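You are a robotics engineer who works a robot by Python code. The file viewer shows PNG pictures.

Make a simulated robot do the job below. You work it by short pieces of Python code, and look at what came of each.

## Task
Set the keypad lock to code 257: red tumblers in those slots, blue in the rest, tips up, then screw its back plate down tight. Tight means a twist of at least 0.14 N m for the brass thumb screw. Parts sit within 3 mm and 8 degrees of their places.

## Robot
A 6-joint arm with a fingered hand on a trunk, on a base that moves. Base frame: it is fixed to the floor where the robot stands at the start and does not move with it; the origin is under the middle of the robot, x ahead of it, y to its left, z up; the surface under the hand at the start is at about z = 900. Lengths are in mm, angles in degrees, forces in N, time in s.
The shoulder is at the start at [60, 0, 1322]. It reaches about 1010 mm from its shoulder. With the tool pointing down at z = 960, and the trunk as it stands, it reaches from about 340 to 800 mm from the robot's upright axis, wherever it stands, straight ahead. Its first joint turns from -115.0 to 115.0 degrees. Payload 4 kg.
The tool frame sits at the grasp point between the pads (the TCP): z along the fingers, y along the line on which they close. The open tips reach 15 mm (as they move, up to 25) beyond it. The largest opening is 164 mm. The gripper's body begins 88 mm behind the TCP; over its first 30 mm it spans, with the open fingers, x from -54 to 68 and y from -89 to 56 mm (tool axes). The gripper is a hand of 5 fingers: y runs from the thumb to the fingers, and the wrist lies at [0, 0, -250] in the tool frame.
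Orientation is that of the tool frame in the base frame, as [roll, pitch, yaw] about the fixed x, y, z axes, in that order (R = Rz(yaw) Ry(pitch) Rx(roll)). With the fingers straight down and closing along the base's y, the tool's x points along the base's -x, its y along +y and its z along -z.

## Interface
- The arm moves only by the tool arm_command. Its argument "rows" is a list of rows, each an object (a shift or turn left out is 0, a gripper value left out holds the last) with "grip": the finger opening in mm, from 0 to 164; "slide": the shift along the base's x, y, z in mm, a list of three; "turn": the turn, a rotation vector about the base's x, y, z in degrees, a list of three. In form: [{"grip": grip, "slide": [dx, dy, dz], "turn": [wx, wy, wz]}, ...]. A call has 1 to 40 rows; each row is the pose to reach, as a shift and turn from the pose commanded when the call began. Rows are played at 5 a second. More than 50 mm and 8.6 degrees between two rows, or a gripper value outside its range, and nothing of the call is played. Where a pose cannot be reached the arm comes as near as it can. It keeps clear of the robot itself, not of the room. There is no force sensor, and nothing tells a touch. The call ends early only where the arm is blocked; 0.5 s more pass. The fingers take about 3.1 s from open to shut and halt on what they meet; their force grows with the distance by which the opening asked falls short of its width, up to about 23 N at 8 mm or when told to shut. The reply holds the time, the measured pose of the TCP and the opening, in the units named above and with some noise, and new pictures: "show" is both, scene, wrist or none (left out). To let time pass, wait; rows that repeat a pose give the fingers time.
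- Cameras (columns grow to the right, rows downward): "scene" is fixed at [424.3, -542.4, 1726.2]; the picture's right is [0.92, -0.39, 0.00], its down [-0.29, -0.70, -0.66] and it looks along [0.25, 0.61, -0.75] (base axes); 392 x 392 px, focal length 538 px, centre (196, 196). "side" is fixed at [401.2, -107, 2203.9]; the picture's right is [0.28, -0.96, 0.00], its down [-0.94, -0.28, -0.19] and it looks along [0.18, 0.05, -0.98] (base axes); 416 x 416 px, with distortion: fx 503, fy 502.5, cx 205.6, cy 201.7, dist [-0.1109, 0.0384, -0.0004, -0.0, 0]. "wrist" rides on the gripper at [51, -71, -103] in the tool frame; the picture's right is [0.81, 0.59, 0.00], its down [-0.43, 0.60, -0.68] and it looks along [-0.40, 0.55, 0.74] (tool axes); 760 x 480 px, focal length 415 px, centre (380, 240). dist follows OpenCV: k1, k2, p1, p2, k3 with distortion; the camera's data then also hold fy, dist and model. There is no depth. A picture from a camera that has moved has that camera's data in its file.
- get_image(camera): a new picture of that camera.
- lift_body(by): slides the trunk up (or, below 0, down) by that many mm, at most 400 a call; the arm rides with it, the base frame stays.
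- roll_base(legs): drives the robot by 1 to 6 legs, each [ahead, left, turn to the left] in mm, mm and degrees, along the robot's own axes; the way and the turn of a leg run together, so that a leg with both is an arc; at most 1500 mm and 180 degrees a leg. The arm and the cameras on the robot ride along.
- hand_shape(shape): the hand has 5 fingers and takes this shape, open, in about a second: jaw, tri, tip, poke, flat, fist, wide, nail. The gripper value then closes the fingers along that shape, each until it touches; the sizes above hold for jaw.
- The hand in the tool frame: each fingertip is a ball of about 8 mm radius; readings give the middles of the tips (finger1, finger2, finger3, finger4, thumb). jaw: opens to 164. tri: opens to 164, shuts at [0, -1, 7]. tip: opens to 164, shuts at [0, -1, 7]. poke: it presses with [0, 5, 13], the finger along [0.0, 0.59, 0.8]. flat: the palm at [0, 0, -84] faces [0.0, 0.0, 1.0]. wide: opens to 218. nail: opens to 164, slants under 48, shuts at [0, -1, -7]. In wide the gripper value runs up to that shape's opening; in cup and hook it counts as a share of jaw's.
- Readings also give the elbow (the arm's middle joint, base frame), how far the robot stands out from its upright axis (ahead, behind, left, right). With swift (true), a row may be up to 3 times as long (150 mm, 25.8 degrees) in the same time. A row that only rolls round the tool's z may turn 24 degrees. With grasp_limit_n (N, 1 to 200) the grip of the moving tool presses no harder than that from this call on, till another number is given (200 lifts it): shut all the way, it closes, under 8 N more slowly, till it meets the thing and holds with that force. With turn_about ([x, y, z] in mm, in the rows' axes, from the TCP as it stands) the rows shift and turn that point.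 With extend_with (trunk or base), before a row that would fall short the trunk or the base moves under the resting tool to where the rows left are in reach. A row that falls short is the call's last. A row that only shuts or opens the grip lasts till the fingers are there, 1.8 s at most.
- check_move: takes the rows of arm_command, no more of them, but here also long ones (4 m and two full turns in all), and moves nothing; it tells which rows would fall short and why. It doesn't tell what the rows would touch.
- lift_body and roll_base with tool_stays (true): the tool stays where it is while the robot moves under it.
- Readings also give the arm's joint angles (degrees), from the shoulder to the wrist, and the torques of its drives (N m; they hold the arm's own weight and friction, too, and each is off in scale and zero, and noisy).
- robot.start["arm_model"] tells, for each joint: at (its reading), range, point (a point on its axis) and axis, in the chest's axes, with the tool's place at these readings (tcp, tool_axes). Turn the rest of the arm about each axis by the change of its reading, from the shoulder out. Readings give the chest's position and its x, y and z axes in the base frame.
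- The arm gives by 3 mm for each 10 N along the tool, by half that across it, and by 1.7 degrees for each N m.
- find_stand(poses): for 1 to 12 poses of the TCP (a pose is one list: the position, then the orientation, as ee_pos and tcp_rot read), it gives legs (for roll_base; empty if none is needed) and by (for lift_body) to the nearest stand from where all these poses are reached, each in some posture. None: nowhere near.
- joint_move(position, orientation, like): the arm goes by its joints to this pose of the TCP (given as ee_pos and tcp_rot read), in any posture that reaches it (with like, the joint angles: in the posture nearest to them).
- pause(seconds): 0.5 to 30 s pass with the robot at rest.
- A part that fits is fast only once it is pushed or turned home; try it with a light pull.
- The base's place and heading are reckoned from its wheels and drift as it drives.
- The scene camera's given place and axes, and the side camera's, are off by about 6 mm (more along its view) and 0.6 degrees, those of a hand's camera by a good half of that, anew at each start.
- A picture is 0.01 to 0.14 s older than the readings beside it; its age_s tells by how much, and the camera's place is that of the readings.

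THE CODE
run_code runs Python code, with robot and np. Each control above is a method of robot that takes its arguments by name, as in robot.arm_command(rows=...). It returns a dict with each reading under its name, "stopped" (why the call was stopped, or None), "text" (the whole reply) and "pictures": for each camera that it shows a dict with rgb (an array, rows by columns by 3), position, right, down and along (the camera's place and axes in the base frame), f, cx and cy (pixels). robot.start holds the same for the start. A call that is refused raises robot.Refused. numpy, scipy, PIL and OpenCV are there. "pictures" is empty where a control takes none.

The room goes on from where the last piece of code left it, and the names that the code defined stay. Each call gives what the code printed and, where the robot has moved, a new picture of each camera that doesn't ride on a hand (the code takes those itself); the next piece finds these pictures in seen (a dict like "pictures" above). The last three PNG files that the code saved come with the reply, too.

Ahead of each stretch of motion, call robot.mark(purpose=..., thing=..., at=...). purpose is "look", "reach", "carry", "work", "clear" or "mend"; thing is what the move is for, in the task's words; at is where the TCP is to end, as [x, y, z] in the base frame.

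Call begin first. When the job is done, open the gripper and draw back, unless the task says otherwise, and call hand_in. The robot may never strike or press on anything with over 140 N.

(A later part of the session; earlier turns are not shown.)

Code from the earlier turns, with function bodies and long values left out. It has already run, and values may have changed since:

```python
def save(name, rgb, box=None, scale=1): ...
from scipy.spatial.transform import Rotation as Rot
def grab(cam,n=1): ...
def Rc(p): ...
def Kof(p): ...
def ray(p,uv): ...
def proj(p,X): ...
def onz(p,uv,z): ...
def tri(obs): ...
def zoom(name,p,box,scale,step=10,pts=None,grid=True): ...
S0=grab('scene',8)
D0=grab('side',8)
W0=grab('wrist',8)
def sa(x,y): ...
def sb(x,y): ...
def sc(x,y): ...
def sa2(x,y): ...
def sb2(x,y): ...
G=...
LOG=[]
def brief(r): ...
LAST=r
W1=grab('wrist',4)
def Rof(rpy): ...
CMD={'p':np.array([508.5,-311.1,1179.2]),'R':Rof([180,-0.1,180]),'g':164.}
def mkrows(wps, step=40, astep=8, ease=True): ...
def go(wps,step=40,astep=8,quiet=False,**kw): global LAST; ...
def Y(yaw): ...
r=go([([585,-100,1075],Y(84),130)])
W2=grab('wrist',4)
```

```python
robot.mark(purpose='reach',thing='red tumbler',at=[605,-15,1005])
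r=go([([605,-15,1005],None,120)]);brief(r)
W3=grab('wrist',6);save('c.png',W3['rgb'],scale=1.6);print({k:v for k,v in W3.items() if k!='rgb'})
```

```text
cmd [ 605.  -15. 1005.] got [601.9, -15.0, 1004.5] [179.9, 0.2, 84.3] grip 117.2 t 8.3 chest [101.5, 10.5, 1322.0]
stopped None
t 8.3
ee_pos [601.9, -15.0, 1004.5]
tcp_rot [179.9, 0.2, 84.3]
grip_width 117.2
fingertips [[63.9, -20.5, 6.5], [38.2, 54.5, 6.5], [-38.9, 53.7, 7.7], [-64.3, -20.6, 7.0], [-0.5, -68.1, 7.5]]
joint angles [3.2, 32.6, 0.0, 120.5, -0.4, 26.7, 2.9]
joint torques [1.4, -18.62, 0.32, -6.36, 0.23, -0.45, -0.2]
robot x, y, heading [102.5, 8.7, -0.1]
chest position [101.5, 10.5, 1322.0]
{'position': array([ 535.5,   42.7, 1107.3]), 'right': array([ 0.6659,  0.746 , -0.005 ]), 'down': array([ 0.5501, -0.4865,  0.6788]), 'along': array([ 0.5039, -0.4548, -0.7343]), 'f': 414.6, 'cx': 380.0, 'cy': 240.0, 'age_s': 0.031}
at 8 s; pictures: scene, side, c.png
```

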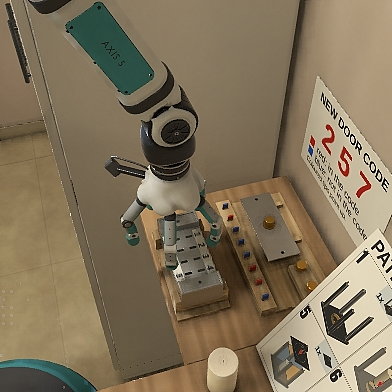

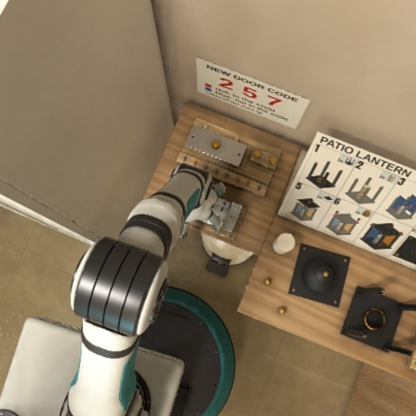

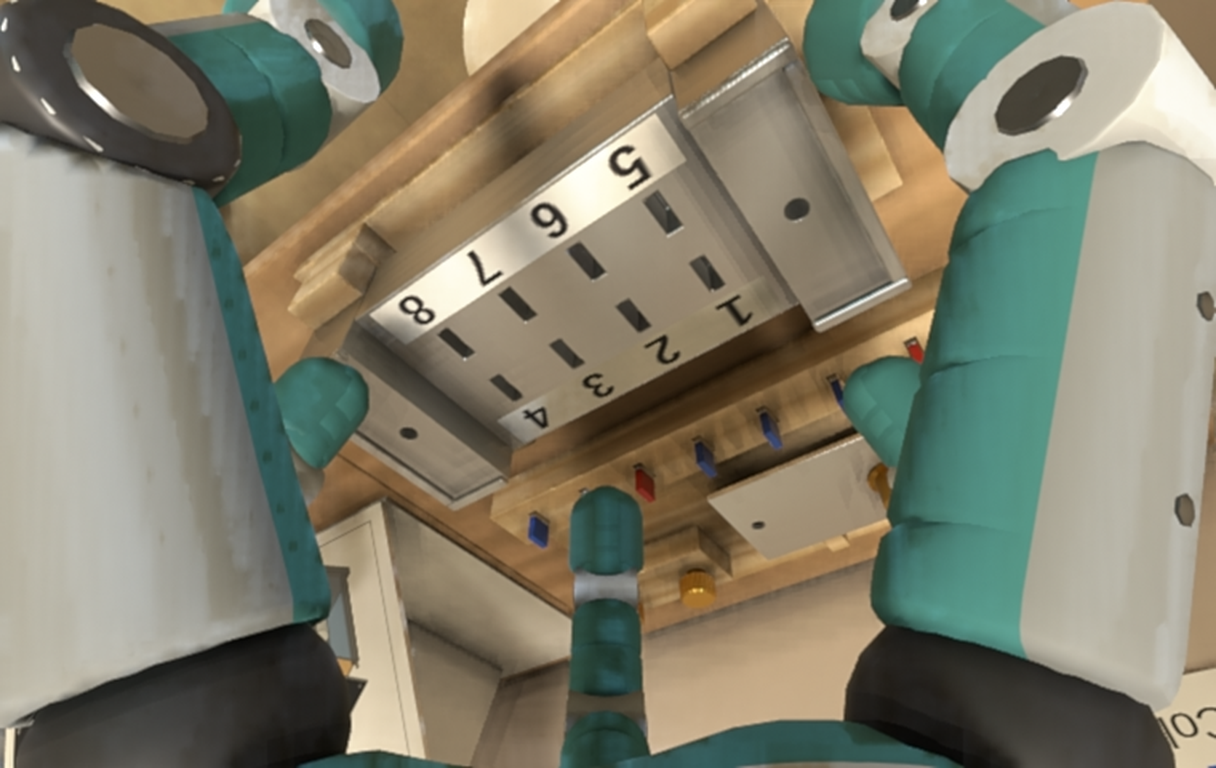

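```python
p=grab('wrist',6);print({k:v for k,v in p.items() if k!='rgb'})
print(LAST['text'])
W3b=p
zoom('a.png',p,(260,100,470,270),6)
zoom('b.png',p,(310,190,600,400),4.5)
zoom('c.png',W2,(380,0,620,310),4)
```

```text
{'position': array([ 535.5,   42.7, 1107.3]), 'right': array([ 0.6659,  0.746 , -0.005 ]), 'down': array([ 0.5501, -0.4865,  0.6788]), 'along': array([ 0.5039, -0.4548, -0.7343]), 'f': 414.6, 'cx': 380.0, 'cy': 240.0, 'age_s': 0.031}
t: 8.3
ee_pos: [601.9, -15.0, 1004.5]
tcp_rot: [179.9, 0.2, 84.3]
grip_width: 117.2
shape: jaw
fingertips: [[63.9, -20.5, 6.5], [38.2, 54.5, 6.5], [-38.9, 53.7, 7.7], [-64.3, -20.6, 7.0], [-0.5, -68.1, 7.5]]
joint angles: [3.2, 32.6, 0.0, 120.5, -0.4, 26.7, 2.9]
joint torques: [1.4, -18.62, 0.32, -6.36, 0.23, -0.45, -0.2]
elbow: [381.8, -3.8, 1596.7]
joints allow a turn about the tool's z of: [170.0, -170.0]
trunk travel left (down, up): [-850.0, 140.0]
robot x, y, heading: [102.5, 8.7, -0.1]
stands out: [583.0, 314.0, 308.0, 308.0]
chest position: [101.5, 10.5, 1322.0]
chest axes: [[1.0, 0.0002, -0.0013], [-0.0002, 1.0, -0.0006], [0.0013, 0.0006, 1.0]]
at 8 s; pictures: a.png, b.png, c.png
```

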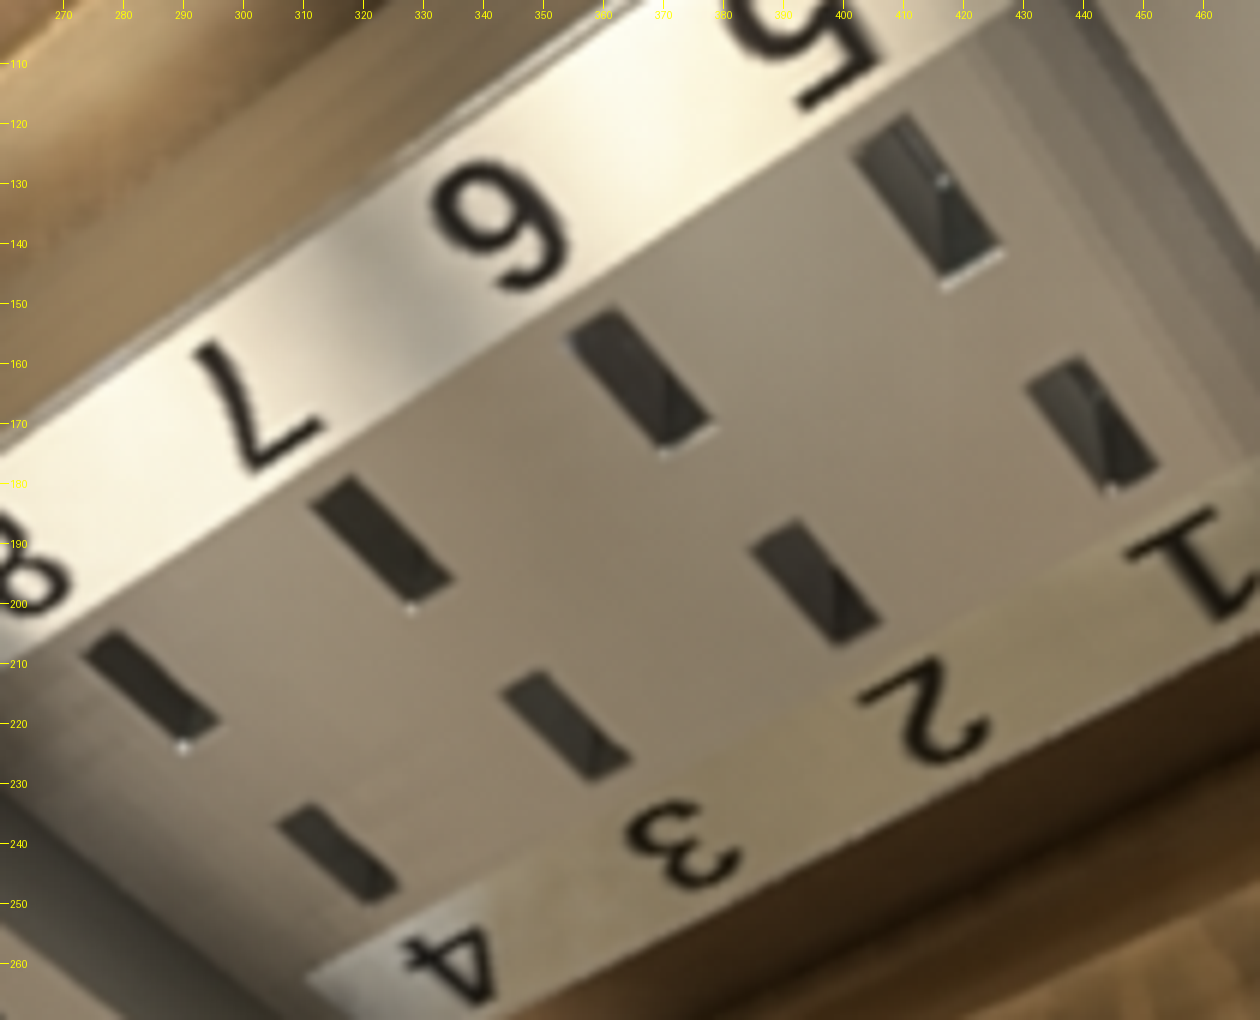

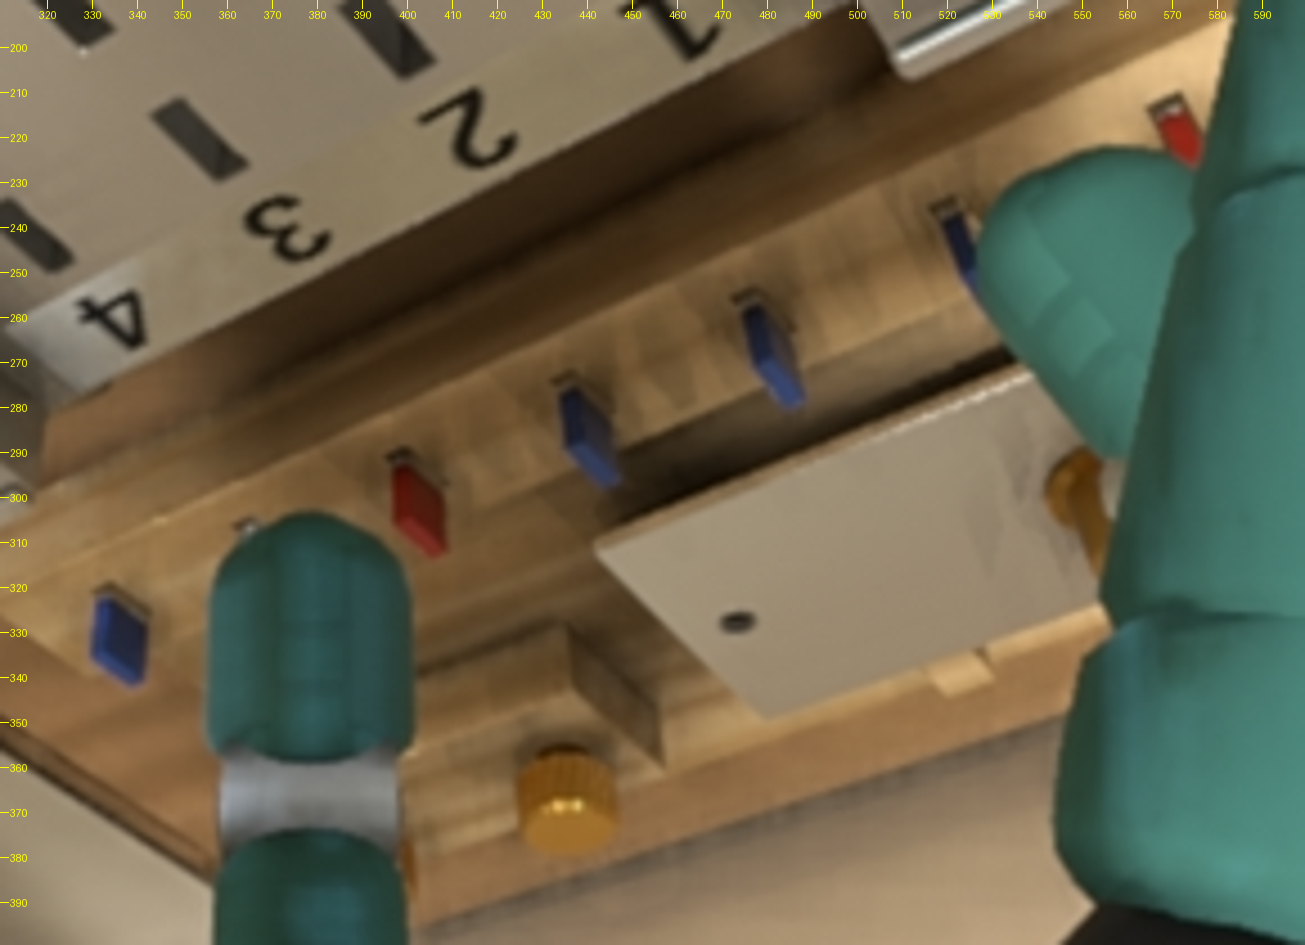

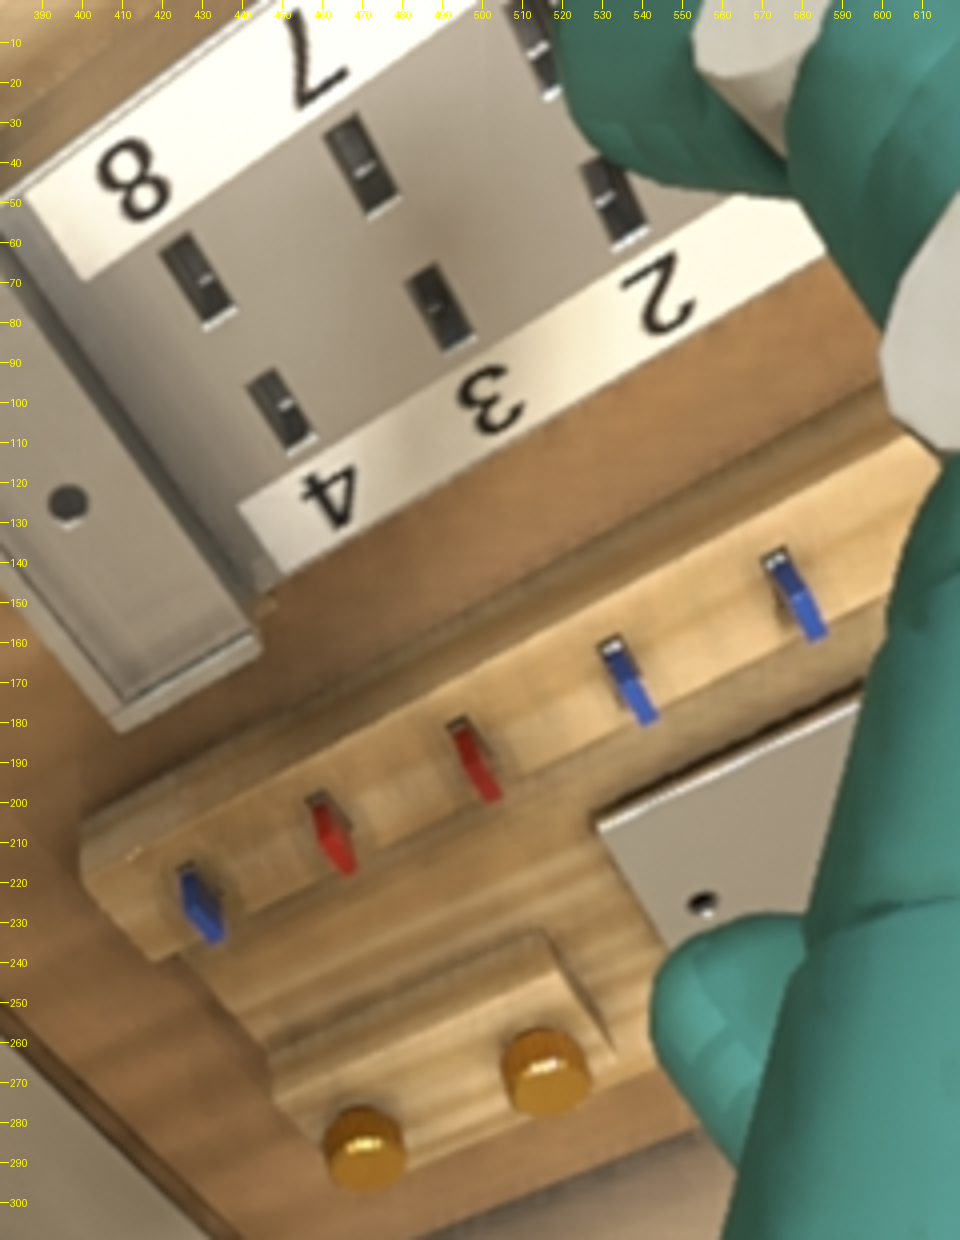

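```python
def Z(box,s): return lambda x,y: np.array([box[0]+x/s-.5,box[1]+y/s-.5])
za=Z((260,100),6);zb=Z((310,190),4.5);zc=Z((380,0),4)
# corners: near-right(-x,-y), near-left(-x,+y), far-left, far-right
C3={'s5':[(850,153),(905,112),(1004,247),(945,288)],
's6':[(565,337),(614,305),(717,421),(664,454)],
's7':[(308,505),(351,474),(456,578),(411,608)],
's8':[(79,655),(116,628),(222,720),(183,746)],
's1':[(1024,385),(1081,353),(1162,466),(1108,496)],
's2':[(749,549),(798,518),(884,622),(837,649)],
's3':[(499,693),(540,668),(635,759),(593,784)],
's4':[(274,824),(313,801),(403,886),(367,906)]}
C2={'s7':[(323,134),(356,112),(400,200),(370,219)],
's8':[(159,251),(188,231),(238,312),(209,331)],
's3':[(403,280),(436,261),(476,337),(446,354)],
's4':[(245,384),(274,367),(318,440),(290,457)]}
for k in C2:
    P=[]
    for a,b in zip(C3[k],C2[k]):
        X,r=tri([(W3,za(*a)),(W2,zc(*b))]);P.append(X)
    P=np.array(P);print(k,P.mean(0).round(1),r,'w',np.linalg.norm(P[0]-P[1]).round(1),np.linalg.norm(P[2]-P[3]).round(1),'l',np.linalg.norm(P[1]-P[2]).round(1),np.linalg.norm(P[0]-P[3]).round(1))
for k in C3:
    P=np.array([onz(W3,za(*a),950) for a in C3[k]]);print(k,P.mean(0).round(1),'w',np.linalg.norm(P[0]-P[1]).round(1),np.linalg.norm(P[2]-P[3]).round(1),'l',np.linalg.norm(P[1]-P[2]).round(1),np.linalg.norm(P[0]-P[3]).round(1))
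zoom('a.png',W1,(240,190,510,350),4.5)
zoom('b.png',W3,(420,20,580,220),6)
zoom('c.png',W3,(200,190,360,350),6)
```

```text
s7 [603.  -53.4 950. ] [array([1.2, 1.2]), array([-1. , -1.2])] w 4.6 4.4 l 13.1 12.6
s8 [600.5 -78.3 950.1] [array([1.4, 1.4]), array([-1.2, -1.4])] w 4.5 4.6 l 12.9 12.8
s3 [625.8 -55.7 950. ] [array([0.8, 0.8]), array([-0.7, -0.8])] w 4.8 4.4 l 13.1 12.6
s4 [623.4 -80.7 949.9] [array([1.3, 1.3]), array([-1.2, -1.3])] w 4.6 4.7 l 12.6 13.1
s5 [607.5  -3.7 950. ] w 4.7 5.1 l 12.6 12.6
s6 [604.9 -28.4 950. ] w 4.5 5.0 l 12.2 12.3
s7 [602.3 -53.4 950. ] w 4.6 4.8 l 12.1 12.1
s8 [599.7 -78.2 950. ] w 4.4 4.6 l 11.9 11.9
s1 [630.2  -5.8 950. ] w 4.8 4.7 l 12.1 12.2
s2 [627.8 -30.8 950. ] w 4.8 4.6 l 12.3 12.1
s3 [625.2 -55.6 950. ] w 4.4 4.6 l 12.2 12.3
s4 [622.5 -80.5 950. ] w 4.5 4.2 l 12.0 12.0
at 8 s; pictures: a.png, b.png, c.png
```

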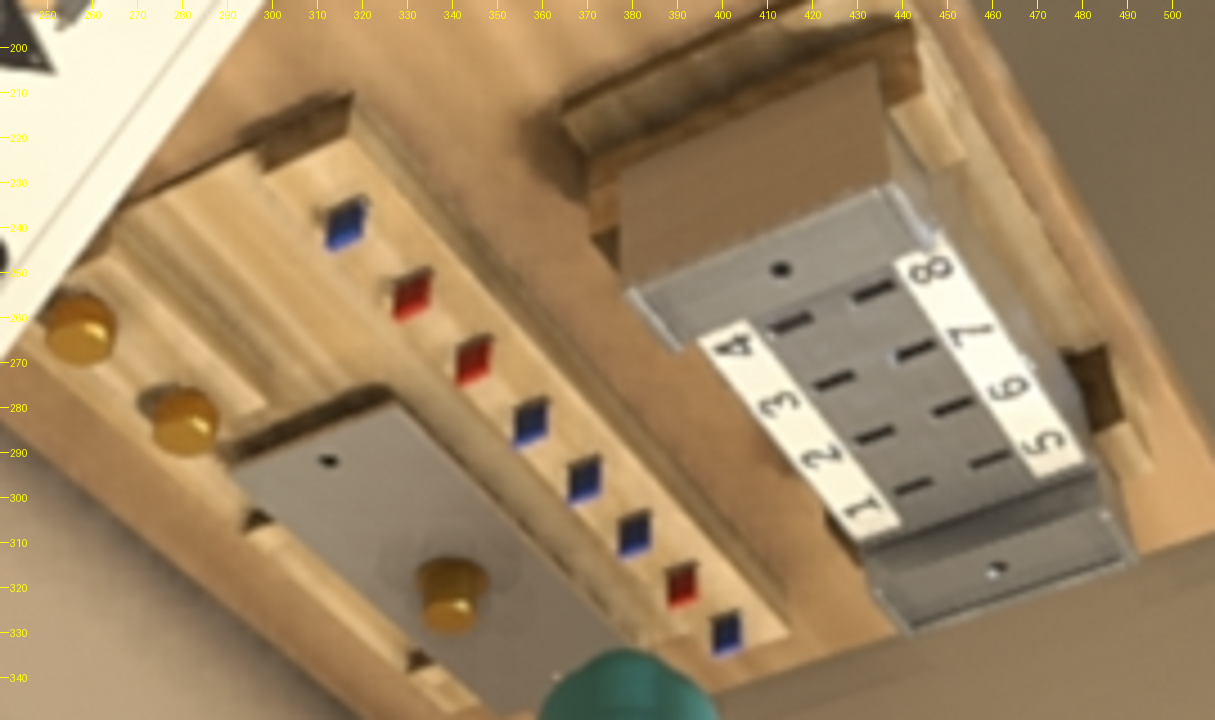

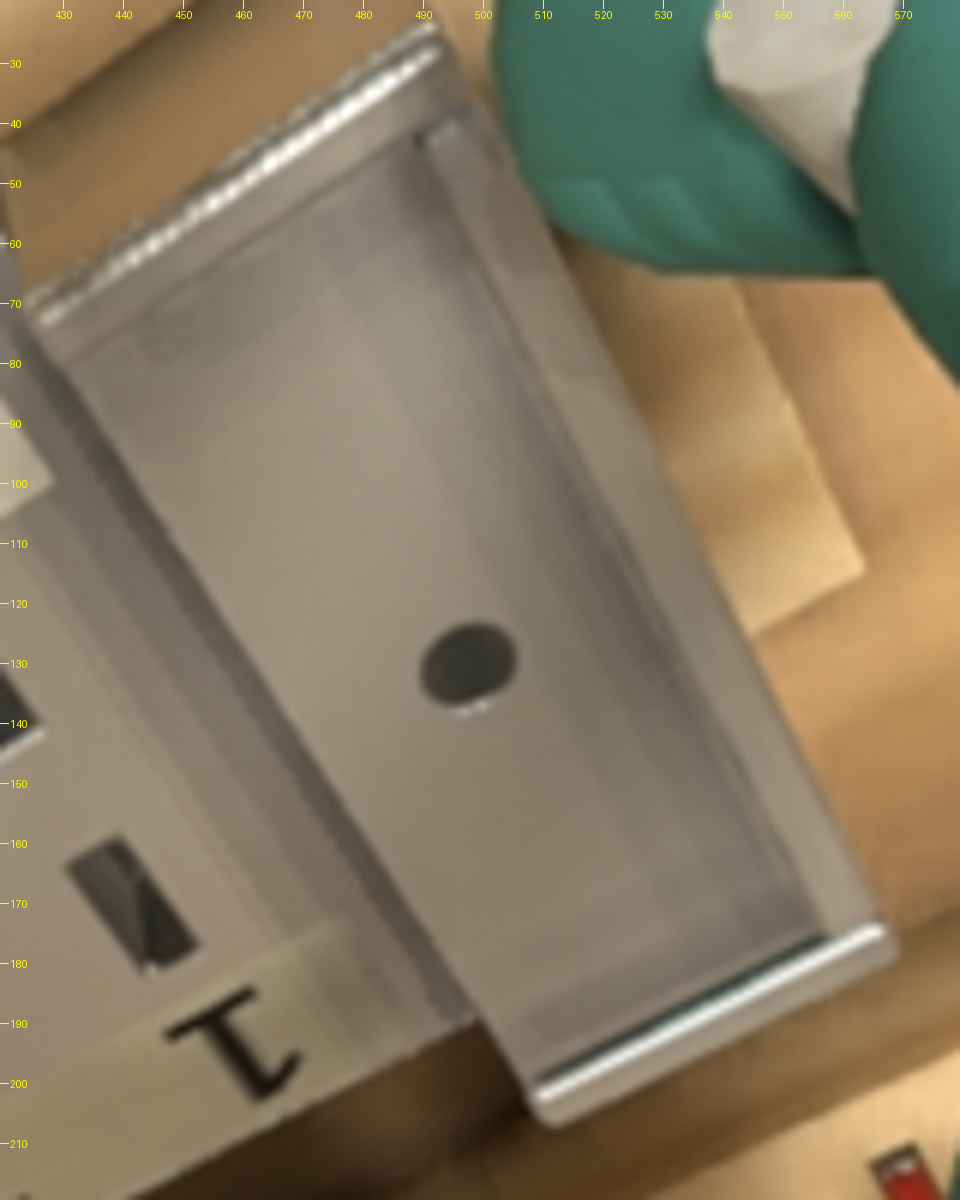

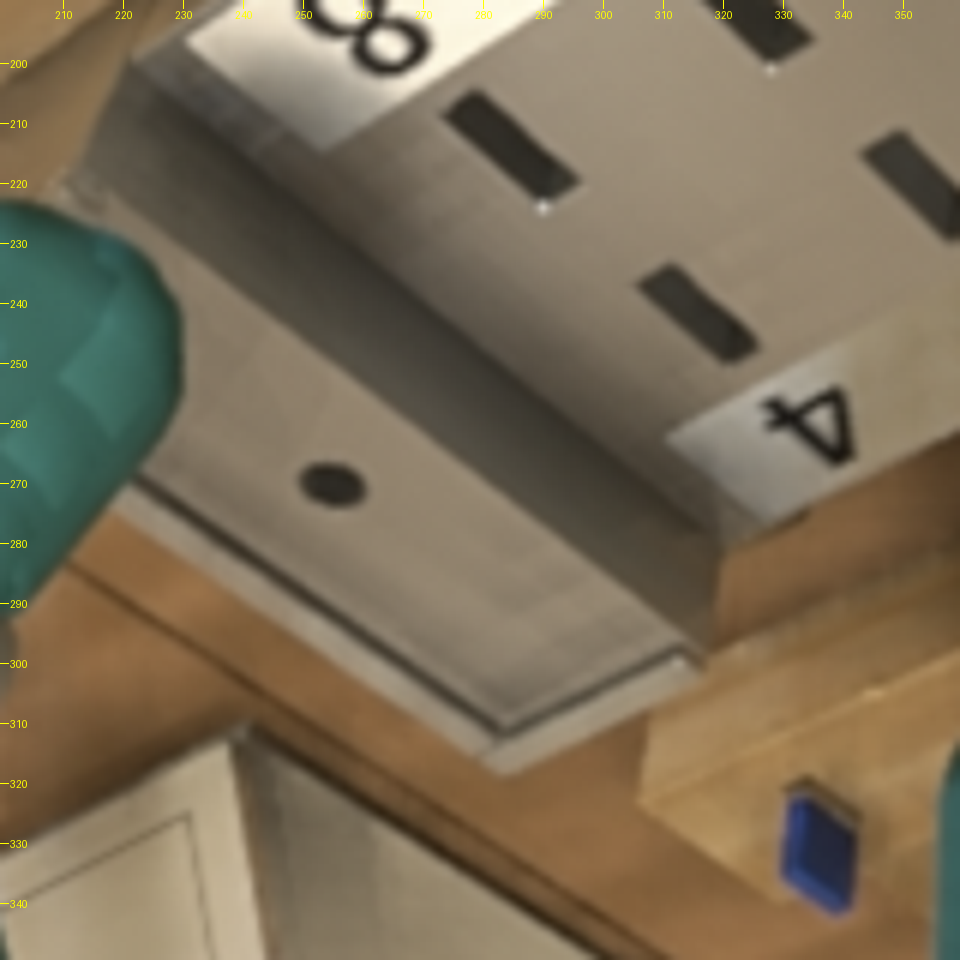

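```python
robot.mark(purpose='reach',thing='red tumbler',at=[726,19,968])
r=go([([690,10,1000],None,85),([726,19,968],None,60,2)]);brief(r)
W4=grab('wrist',6);save('c.png',W4['rgb'],scale=1.6);print({k:v for k,v in W4.items() if k!='rgb'})
```

```text
cmd [726.  19. 968.] got [719.8, 16.6, 976.9] [-177.9, 0.4, 84.8] grip 80.9 t 9.8 chest [100.1, 9.0, 1322.4]
stopped None
t 9.8
ee_pos [719.8, 16.6, 976.9]
tcp_rot [-177.9, 0.4, 84.8]
grip_width 80.9
fingertips [[35.9, -11.5, 6.1], [22.0, 30.9, 6.0], [-22.0, 31.3, 6.3], [-36.7, -12.3, 6.5], [0.0, -57.5, 6.5]]
joint angles [-0.7, 49.2, 0.0, 93.3, -0.1, 39.7, 6.0]
joint torques [-1.69, -16.56, 0.23, -7.99, 1.42, -4.24, 0.17]
robot x, y, heading [102.1, 8.6, -0.1]
chest position [100.1, 9.0, 1322.4]
{'position': array([ 655.46666667,   73.8       , 1082.23333333]), 'right': array([ 0.65736667,  0.7529    , -0.03225   ]), 'down': array([ 0.58461667, -0.4825    ,  0.65225   ]), 'along': array([ 0.47553333, -0.44765   , -0.75733333]), 'f': 414.6, 'cx': 380.0, 'cy': 240.0, 'age_s': 0.033}
at 10 s; pictures: scene, side, c.png
```

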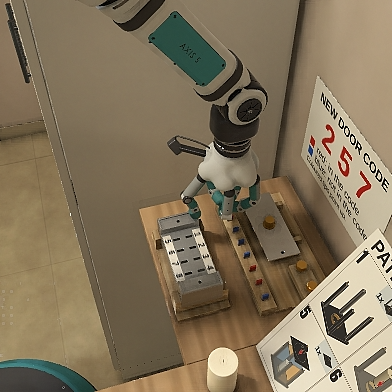

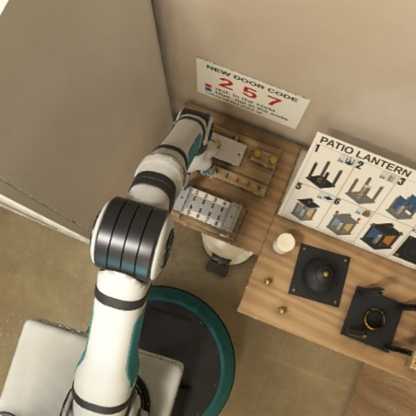

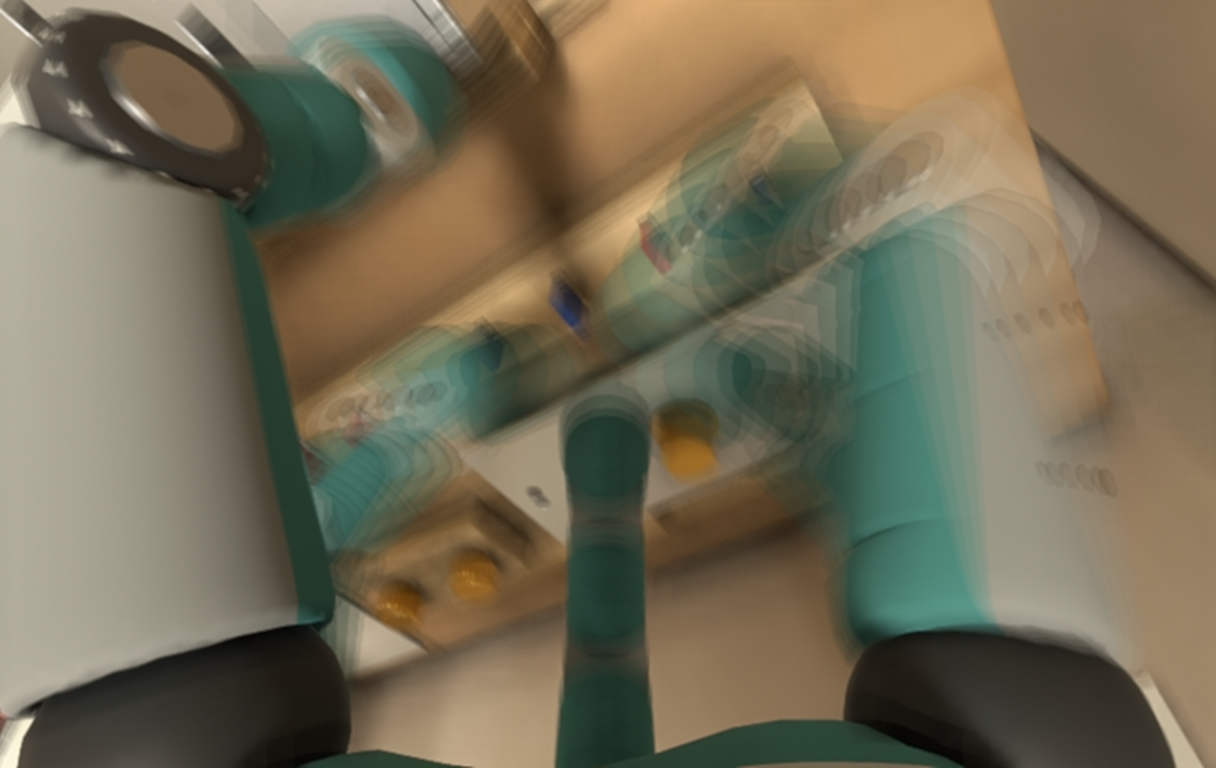

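```python
p=grab('wrist',1);save('c.png',p['rgb'],scale=1.6);print({k:v for k,v in p.items() if k!='rgb'})
s=grab('scene',3);zoom('a.png',s,(145,135,325,330),6)
print(LAST['text'])
```

```text
{'position': array([ 652.4,   74.2, 1081.2]), 'right': array([ 0.6572,  0.753 , -0.0333]), 'down': array([ 0.5852, -0.4821,  0.652 ]), 'along': array([ 0.4749, -0.448 , -0.7575]), 'f': 414.6, 'cx': 380.0, 'cy': 240.0, 'age_s': 0.023}
t: 9.8
ee_pos: [719.8, 16.6, 976.9]
tcp_rot: [-177.9, 0.4, 84.8]
grip_width: 80.9
shape: jaw
fingertips: [[35.9, -11.5, 6.1], [22.0, 30.9, 6.0], [-22.0, 31.3, 6.3], [-36.7, -12.3, 6.5], [0.0, -57.5, 6.5]]
joint angles: [-0.7, 49.2, 0.0, 93.3, -0.1, 39.7, 6.0]
joint torques: [-1.69, -16.56, 0.23, -7.99, 1.42, -4.24, 0.17]
elbow: [453.3, 12.9, 1521.4]
joints allow a turn about the tool's z of: [160.0, -180.0]
trunk travel left (down, up): [-850.0, 140.0]
robot x, y, heading: [102.1, 8.6, -0.1]
stands out: [692.0, 315.0, 308.0, 308.0]
chest position: [100.1, 9.0, 1322.4]
chest axes: [[1.0, -0.0002, 0.0007], [0.0002, 1.0, -0.0001], [-0.0007, 0.0001, 1.0]]
at 13 s; pictures: c.png, a.png
```

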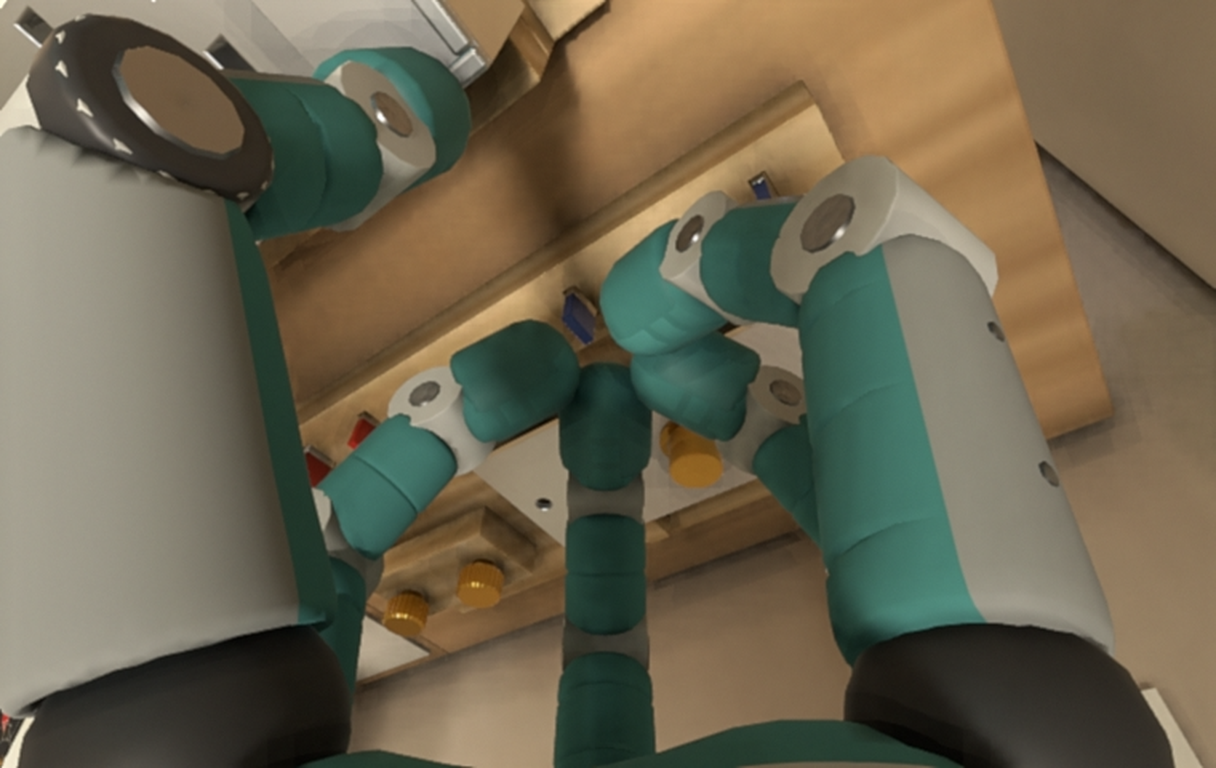

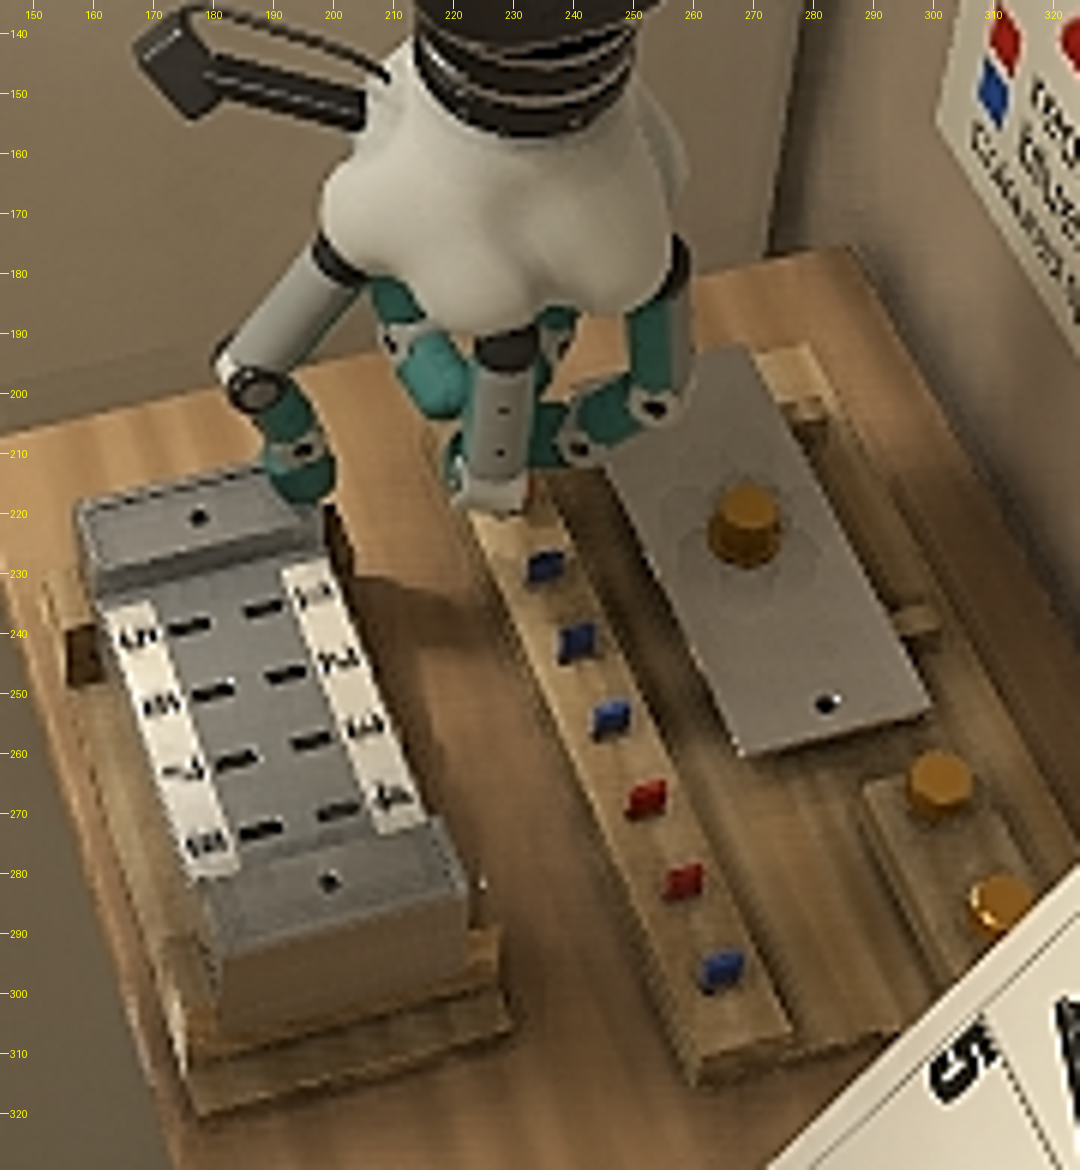

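```python
robot.mark(purpose='mend',thing='red tumbler',at=[724,19,992])
r=go([([718,17,980],None,100),([720,18,992],None,100)]);brief(r)
p=grab('wrist',1);save('c.png',p['rgb'],scale=1.6);print({k:v for k,v in p.items() if k!='rgb'})
```

```text
cmd [720.  18. 992.] got [719.9, 18.5, 992.0] [-180.0, 0.2, 84.3] grip 99.6 t 14.3 chest [102.7, 11.0, 1320.6]
stopped None
t 14.3
ee_pos [719.9, 18.5, 992.0]
tcp_rot [-180.0, 0.2, 84.3]
grip_width 99.6
fingertips [[54.9, -17.9, 7.2], [33.9, 45.4, 6.8], [-34.4, 46.6, 7.5], [-54.7, -17.5, 7.3], [0.0, -57.5, 6.5]]
joint angles [-0.9, 45.9, 0.0, 96.6, -0.2, 37.4, 6.8]
joint torques [1.28, -23.06, 0.07, -7.15, 0.15, -0.45, -0.19]
robot x, y, heading [102.6, 8.8, -0.1]
chest position [102.7, 11.0, 1320.6]
{'position': array([ 655.6,   75.9, 1095.4]), 'right': array([ 0.6662,  0.7459, -0.002 ]), 'down': array([ 0.5491, -0.4885,  0.6781]), 'along': array([ 0.5048, -0.4529, -0.735 ]), 'f': 414.6, 'cx': 380.0, 'cy': 240.0, 'age_s': 0.03}
at 14 s; pictures: scene, side, c.png
```

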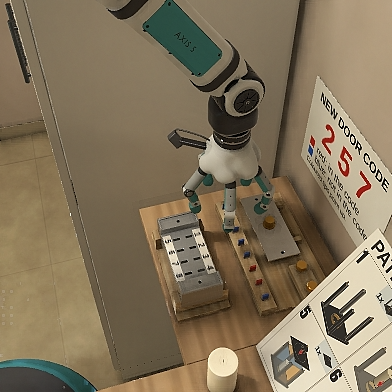

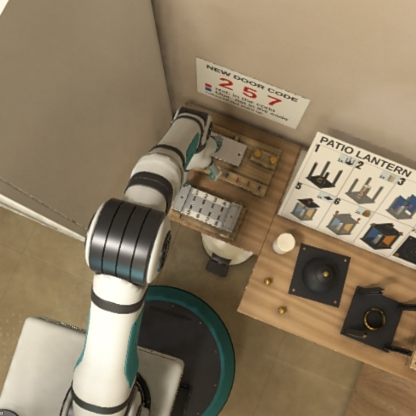

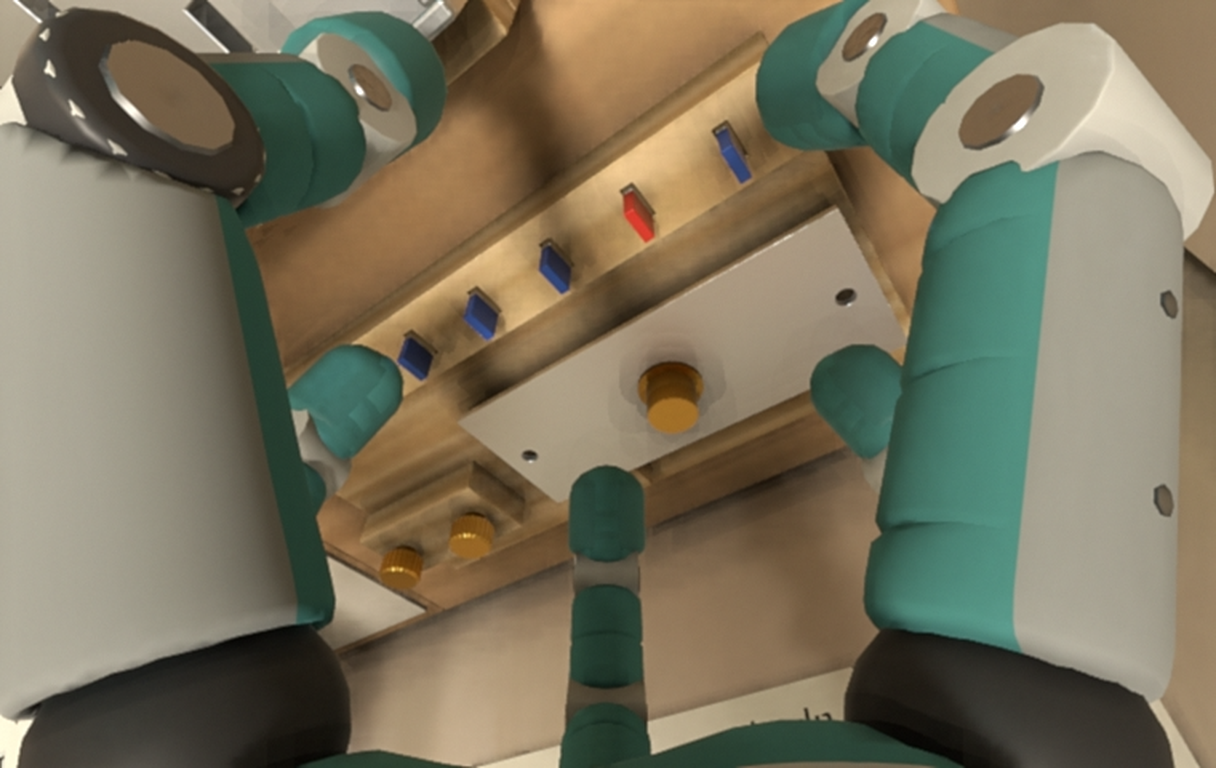

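```python
W4=grab('wrist',6);print({k:v for k,v in W4.items() if k!='rgb'})
zoom('a.png',W4,(320,65,485,195),8)
zoom('b.png',W4,(225,170,345,260),8)
zoom('c.png',W4,(220,110,580,380),3.5)
```

```text
{'position': array([ 655.6,   75.9, 1095.4]), 'right': array([ 0.6662,  0.7459, -0.002 ]), 'down': array([ 0.5491, -0.4885,  0.6781]), 'along': array([ 0.5048, -0.4529, -0.735 ]), 'f': 414.6, 'cx': 380.0, 'cy': 240.0, 'age_s': 0.03}
at 14 s; pictures: a.png, b.png, c.png
```

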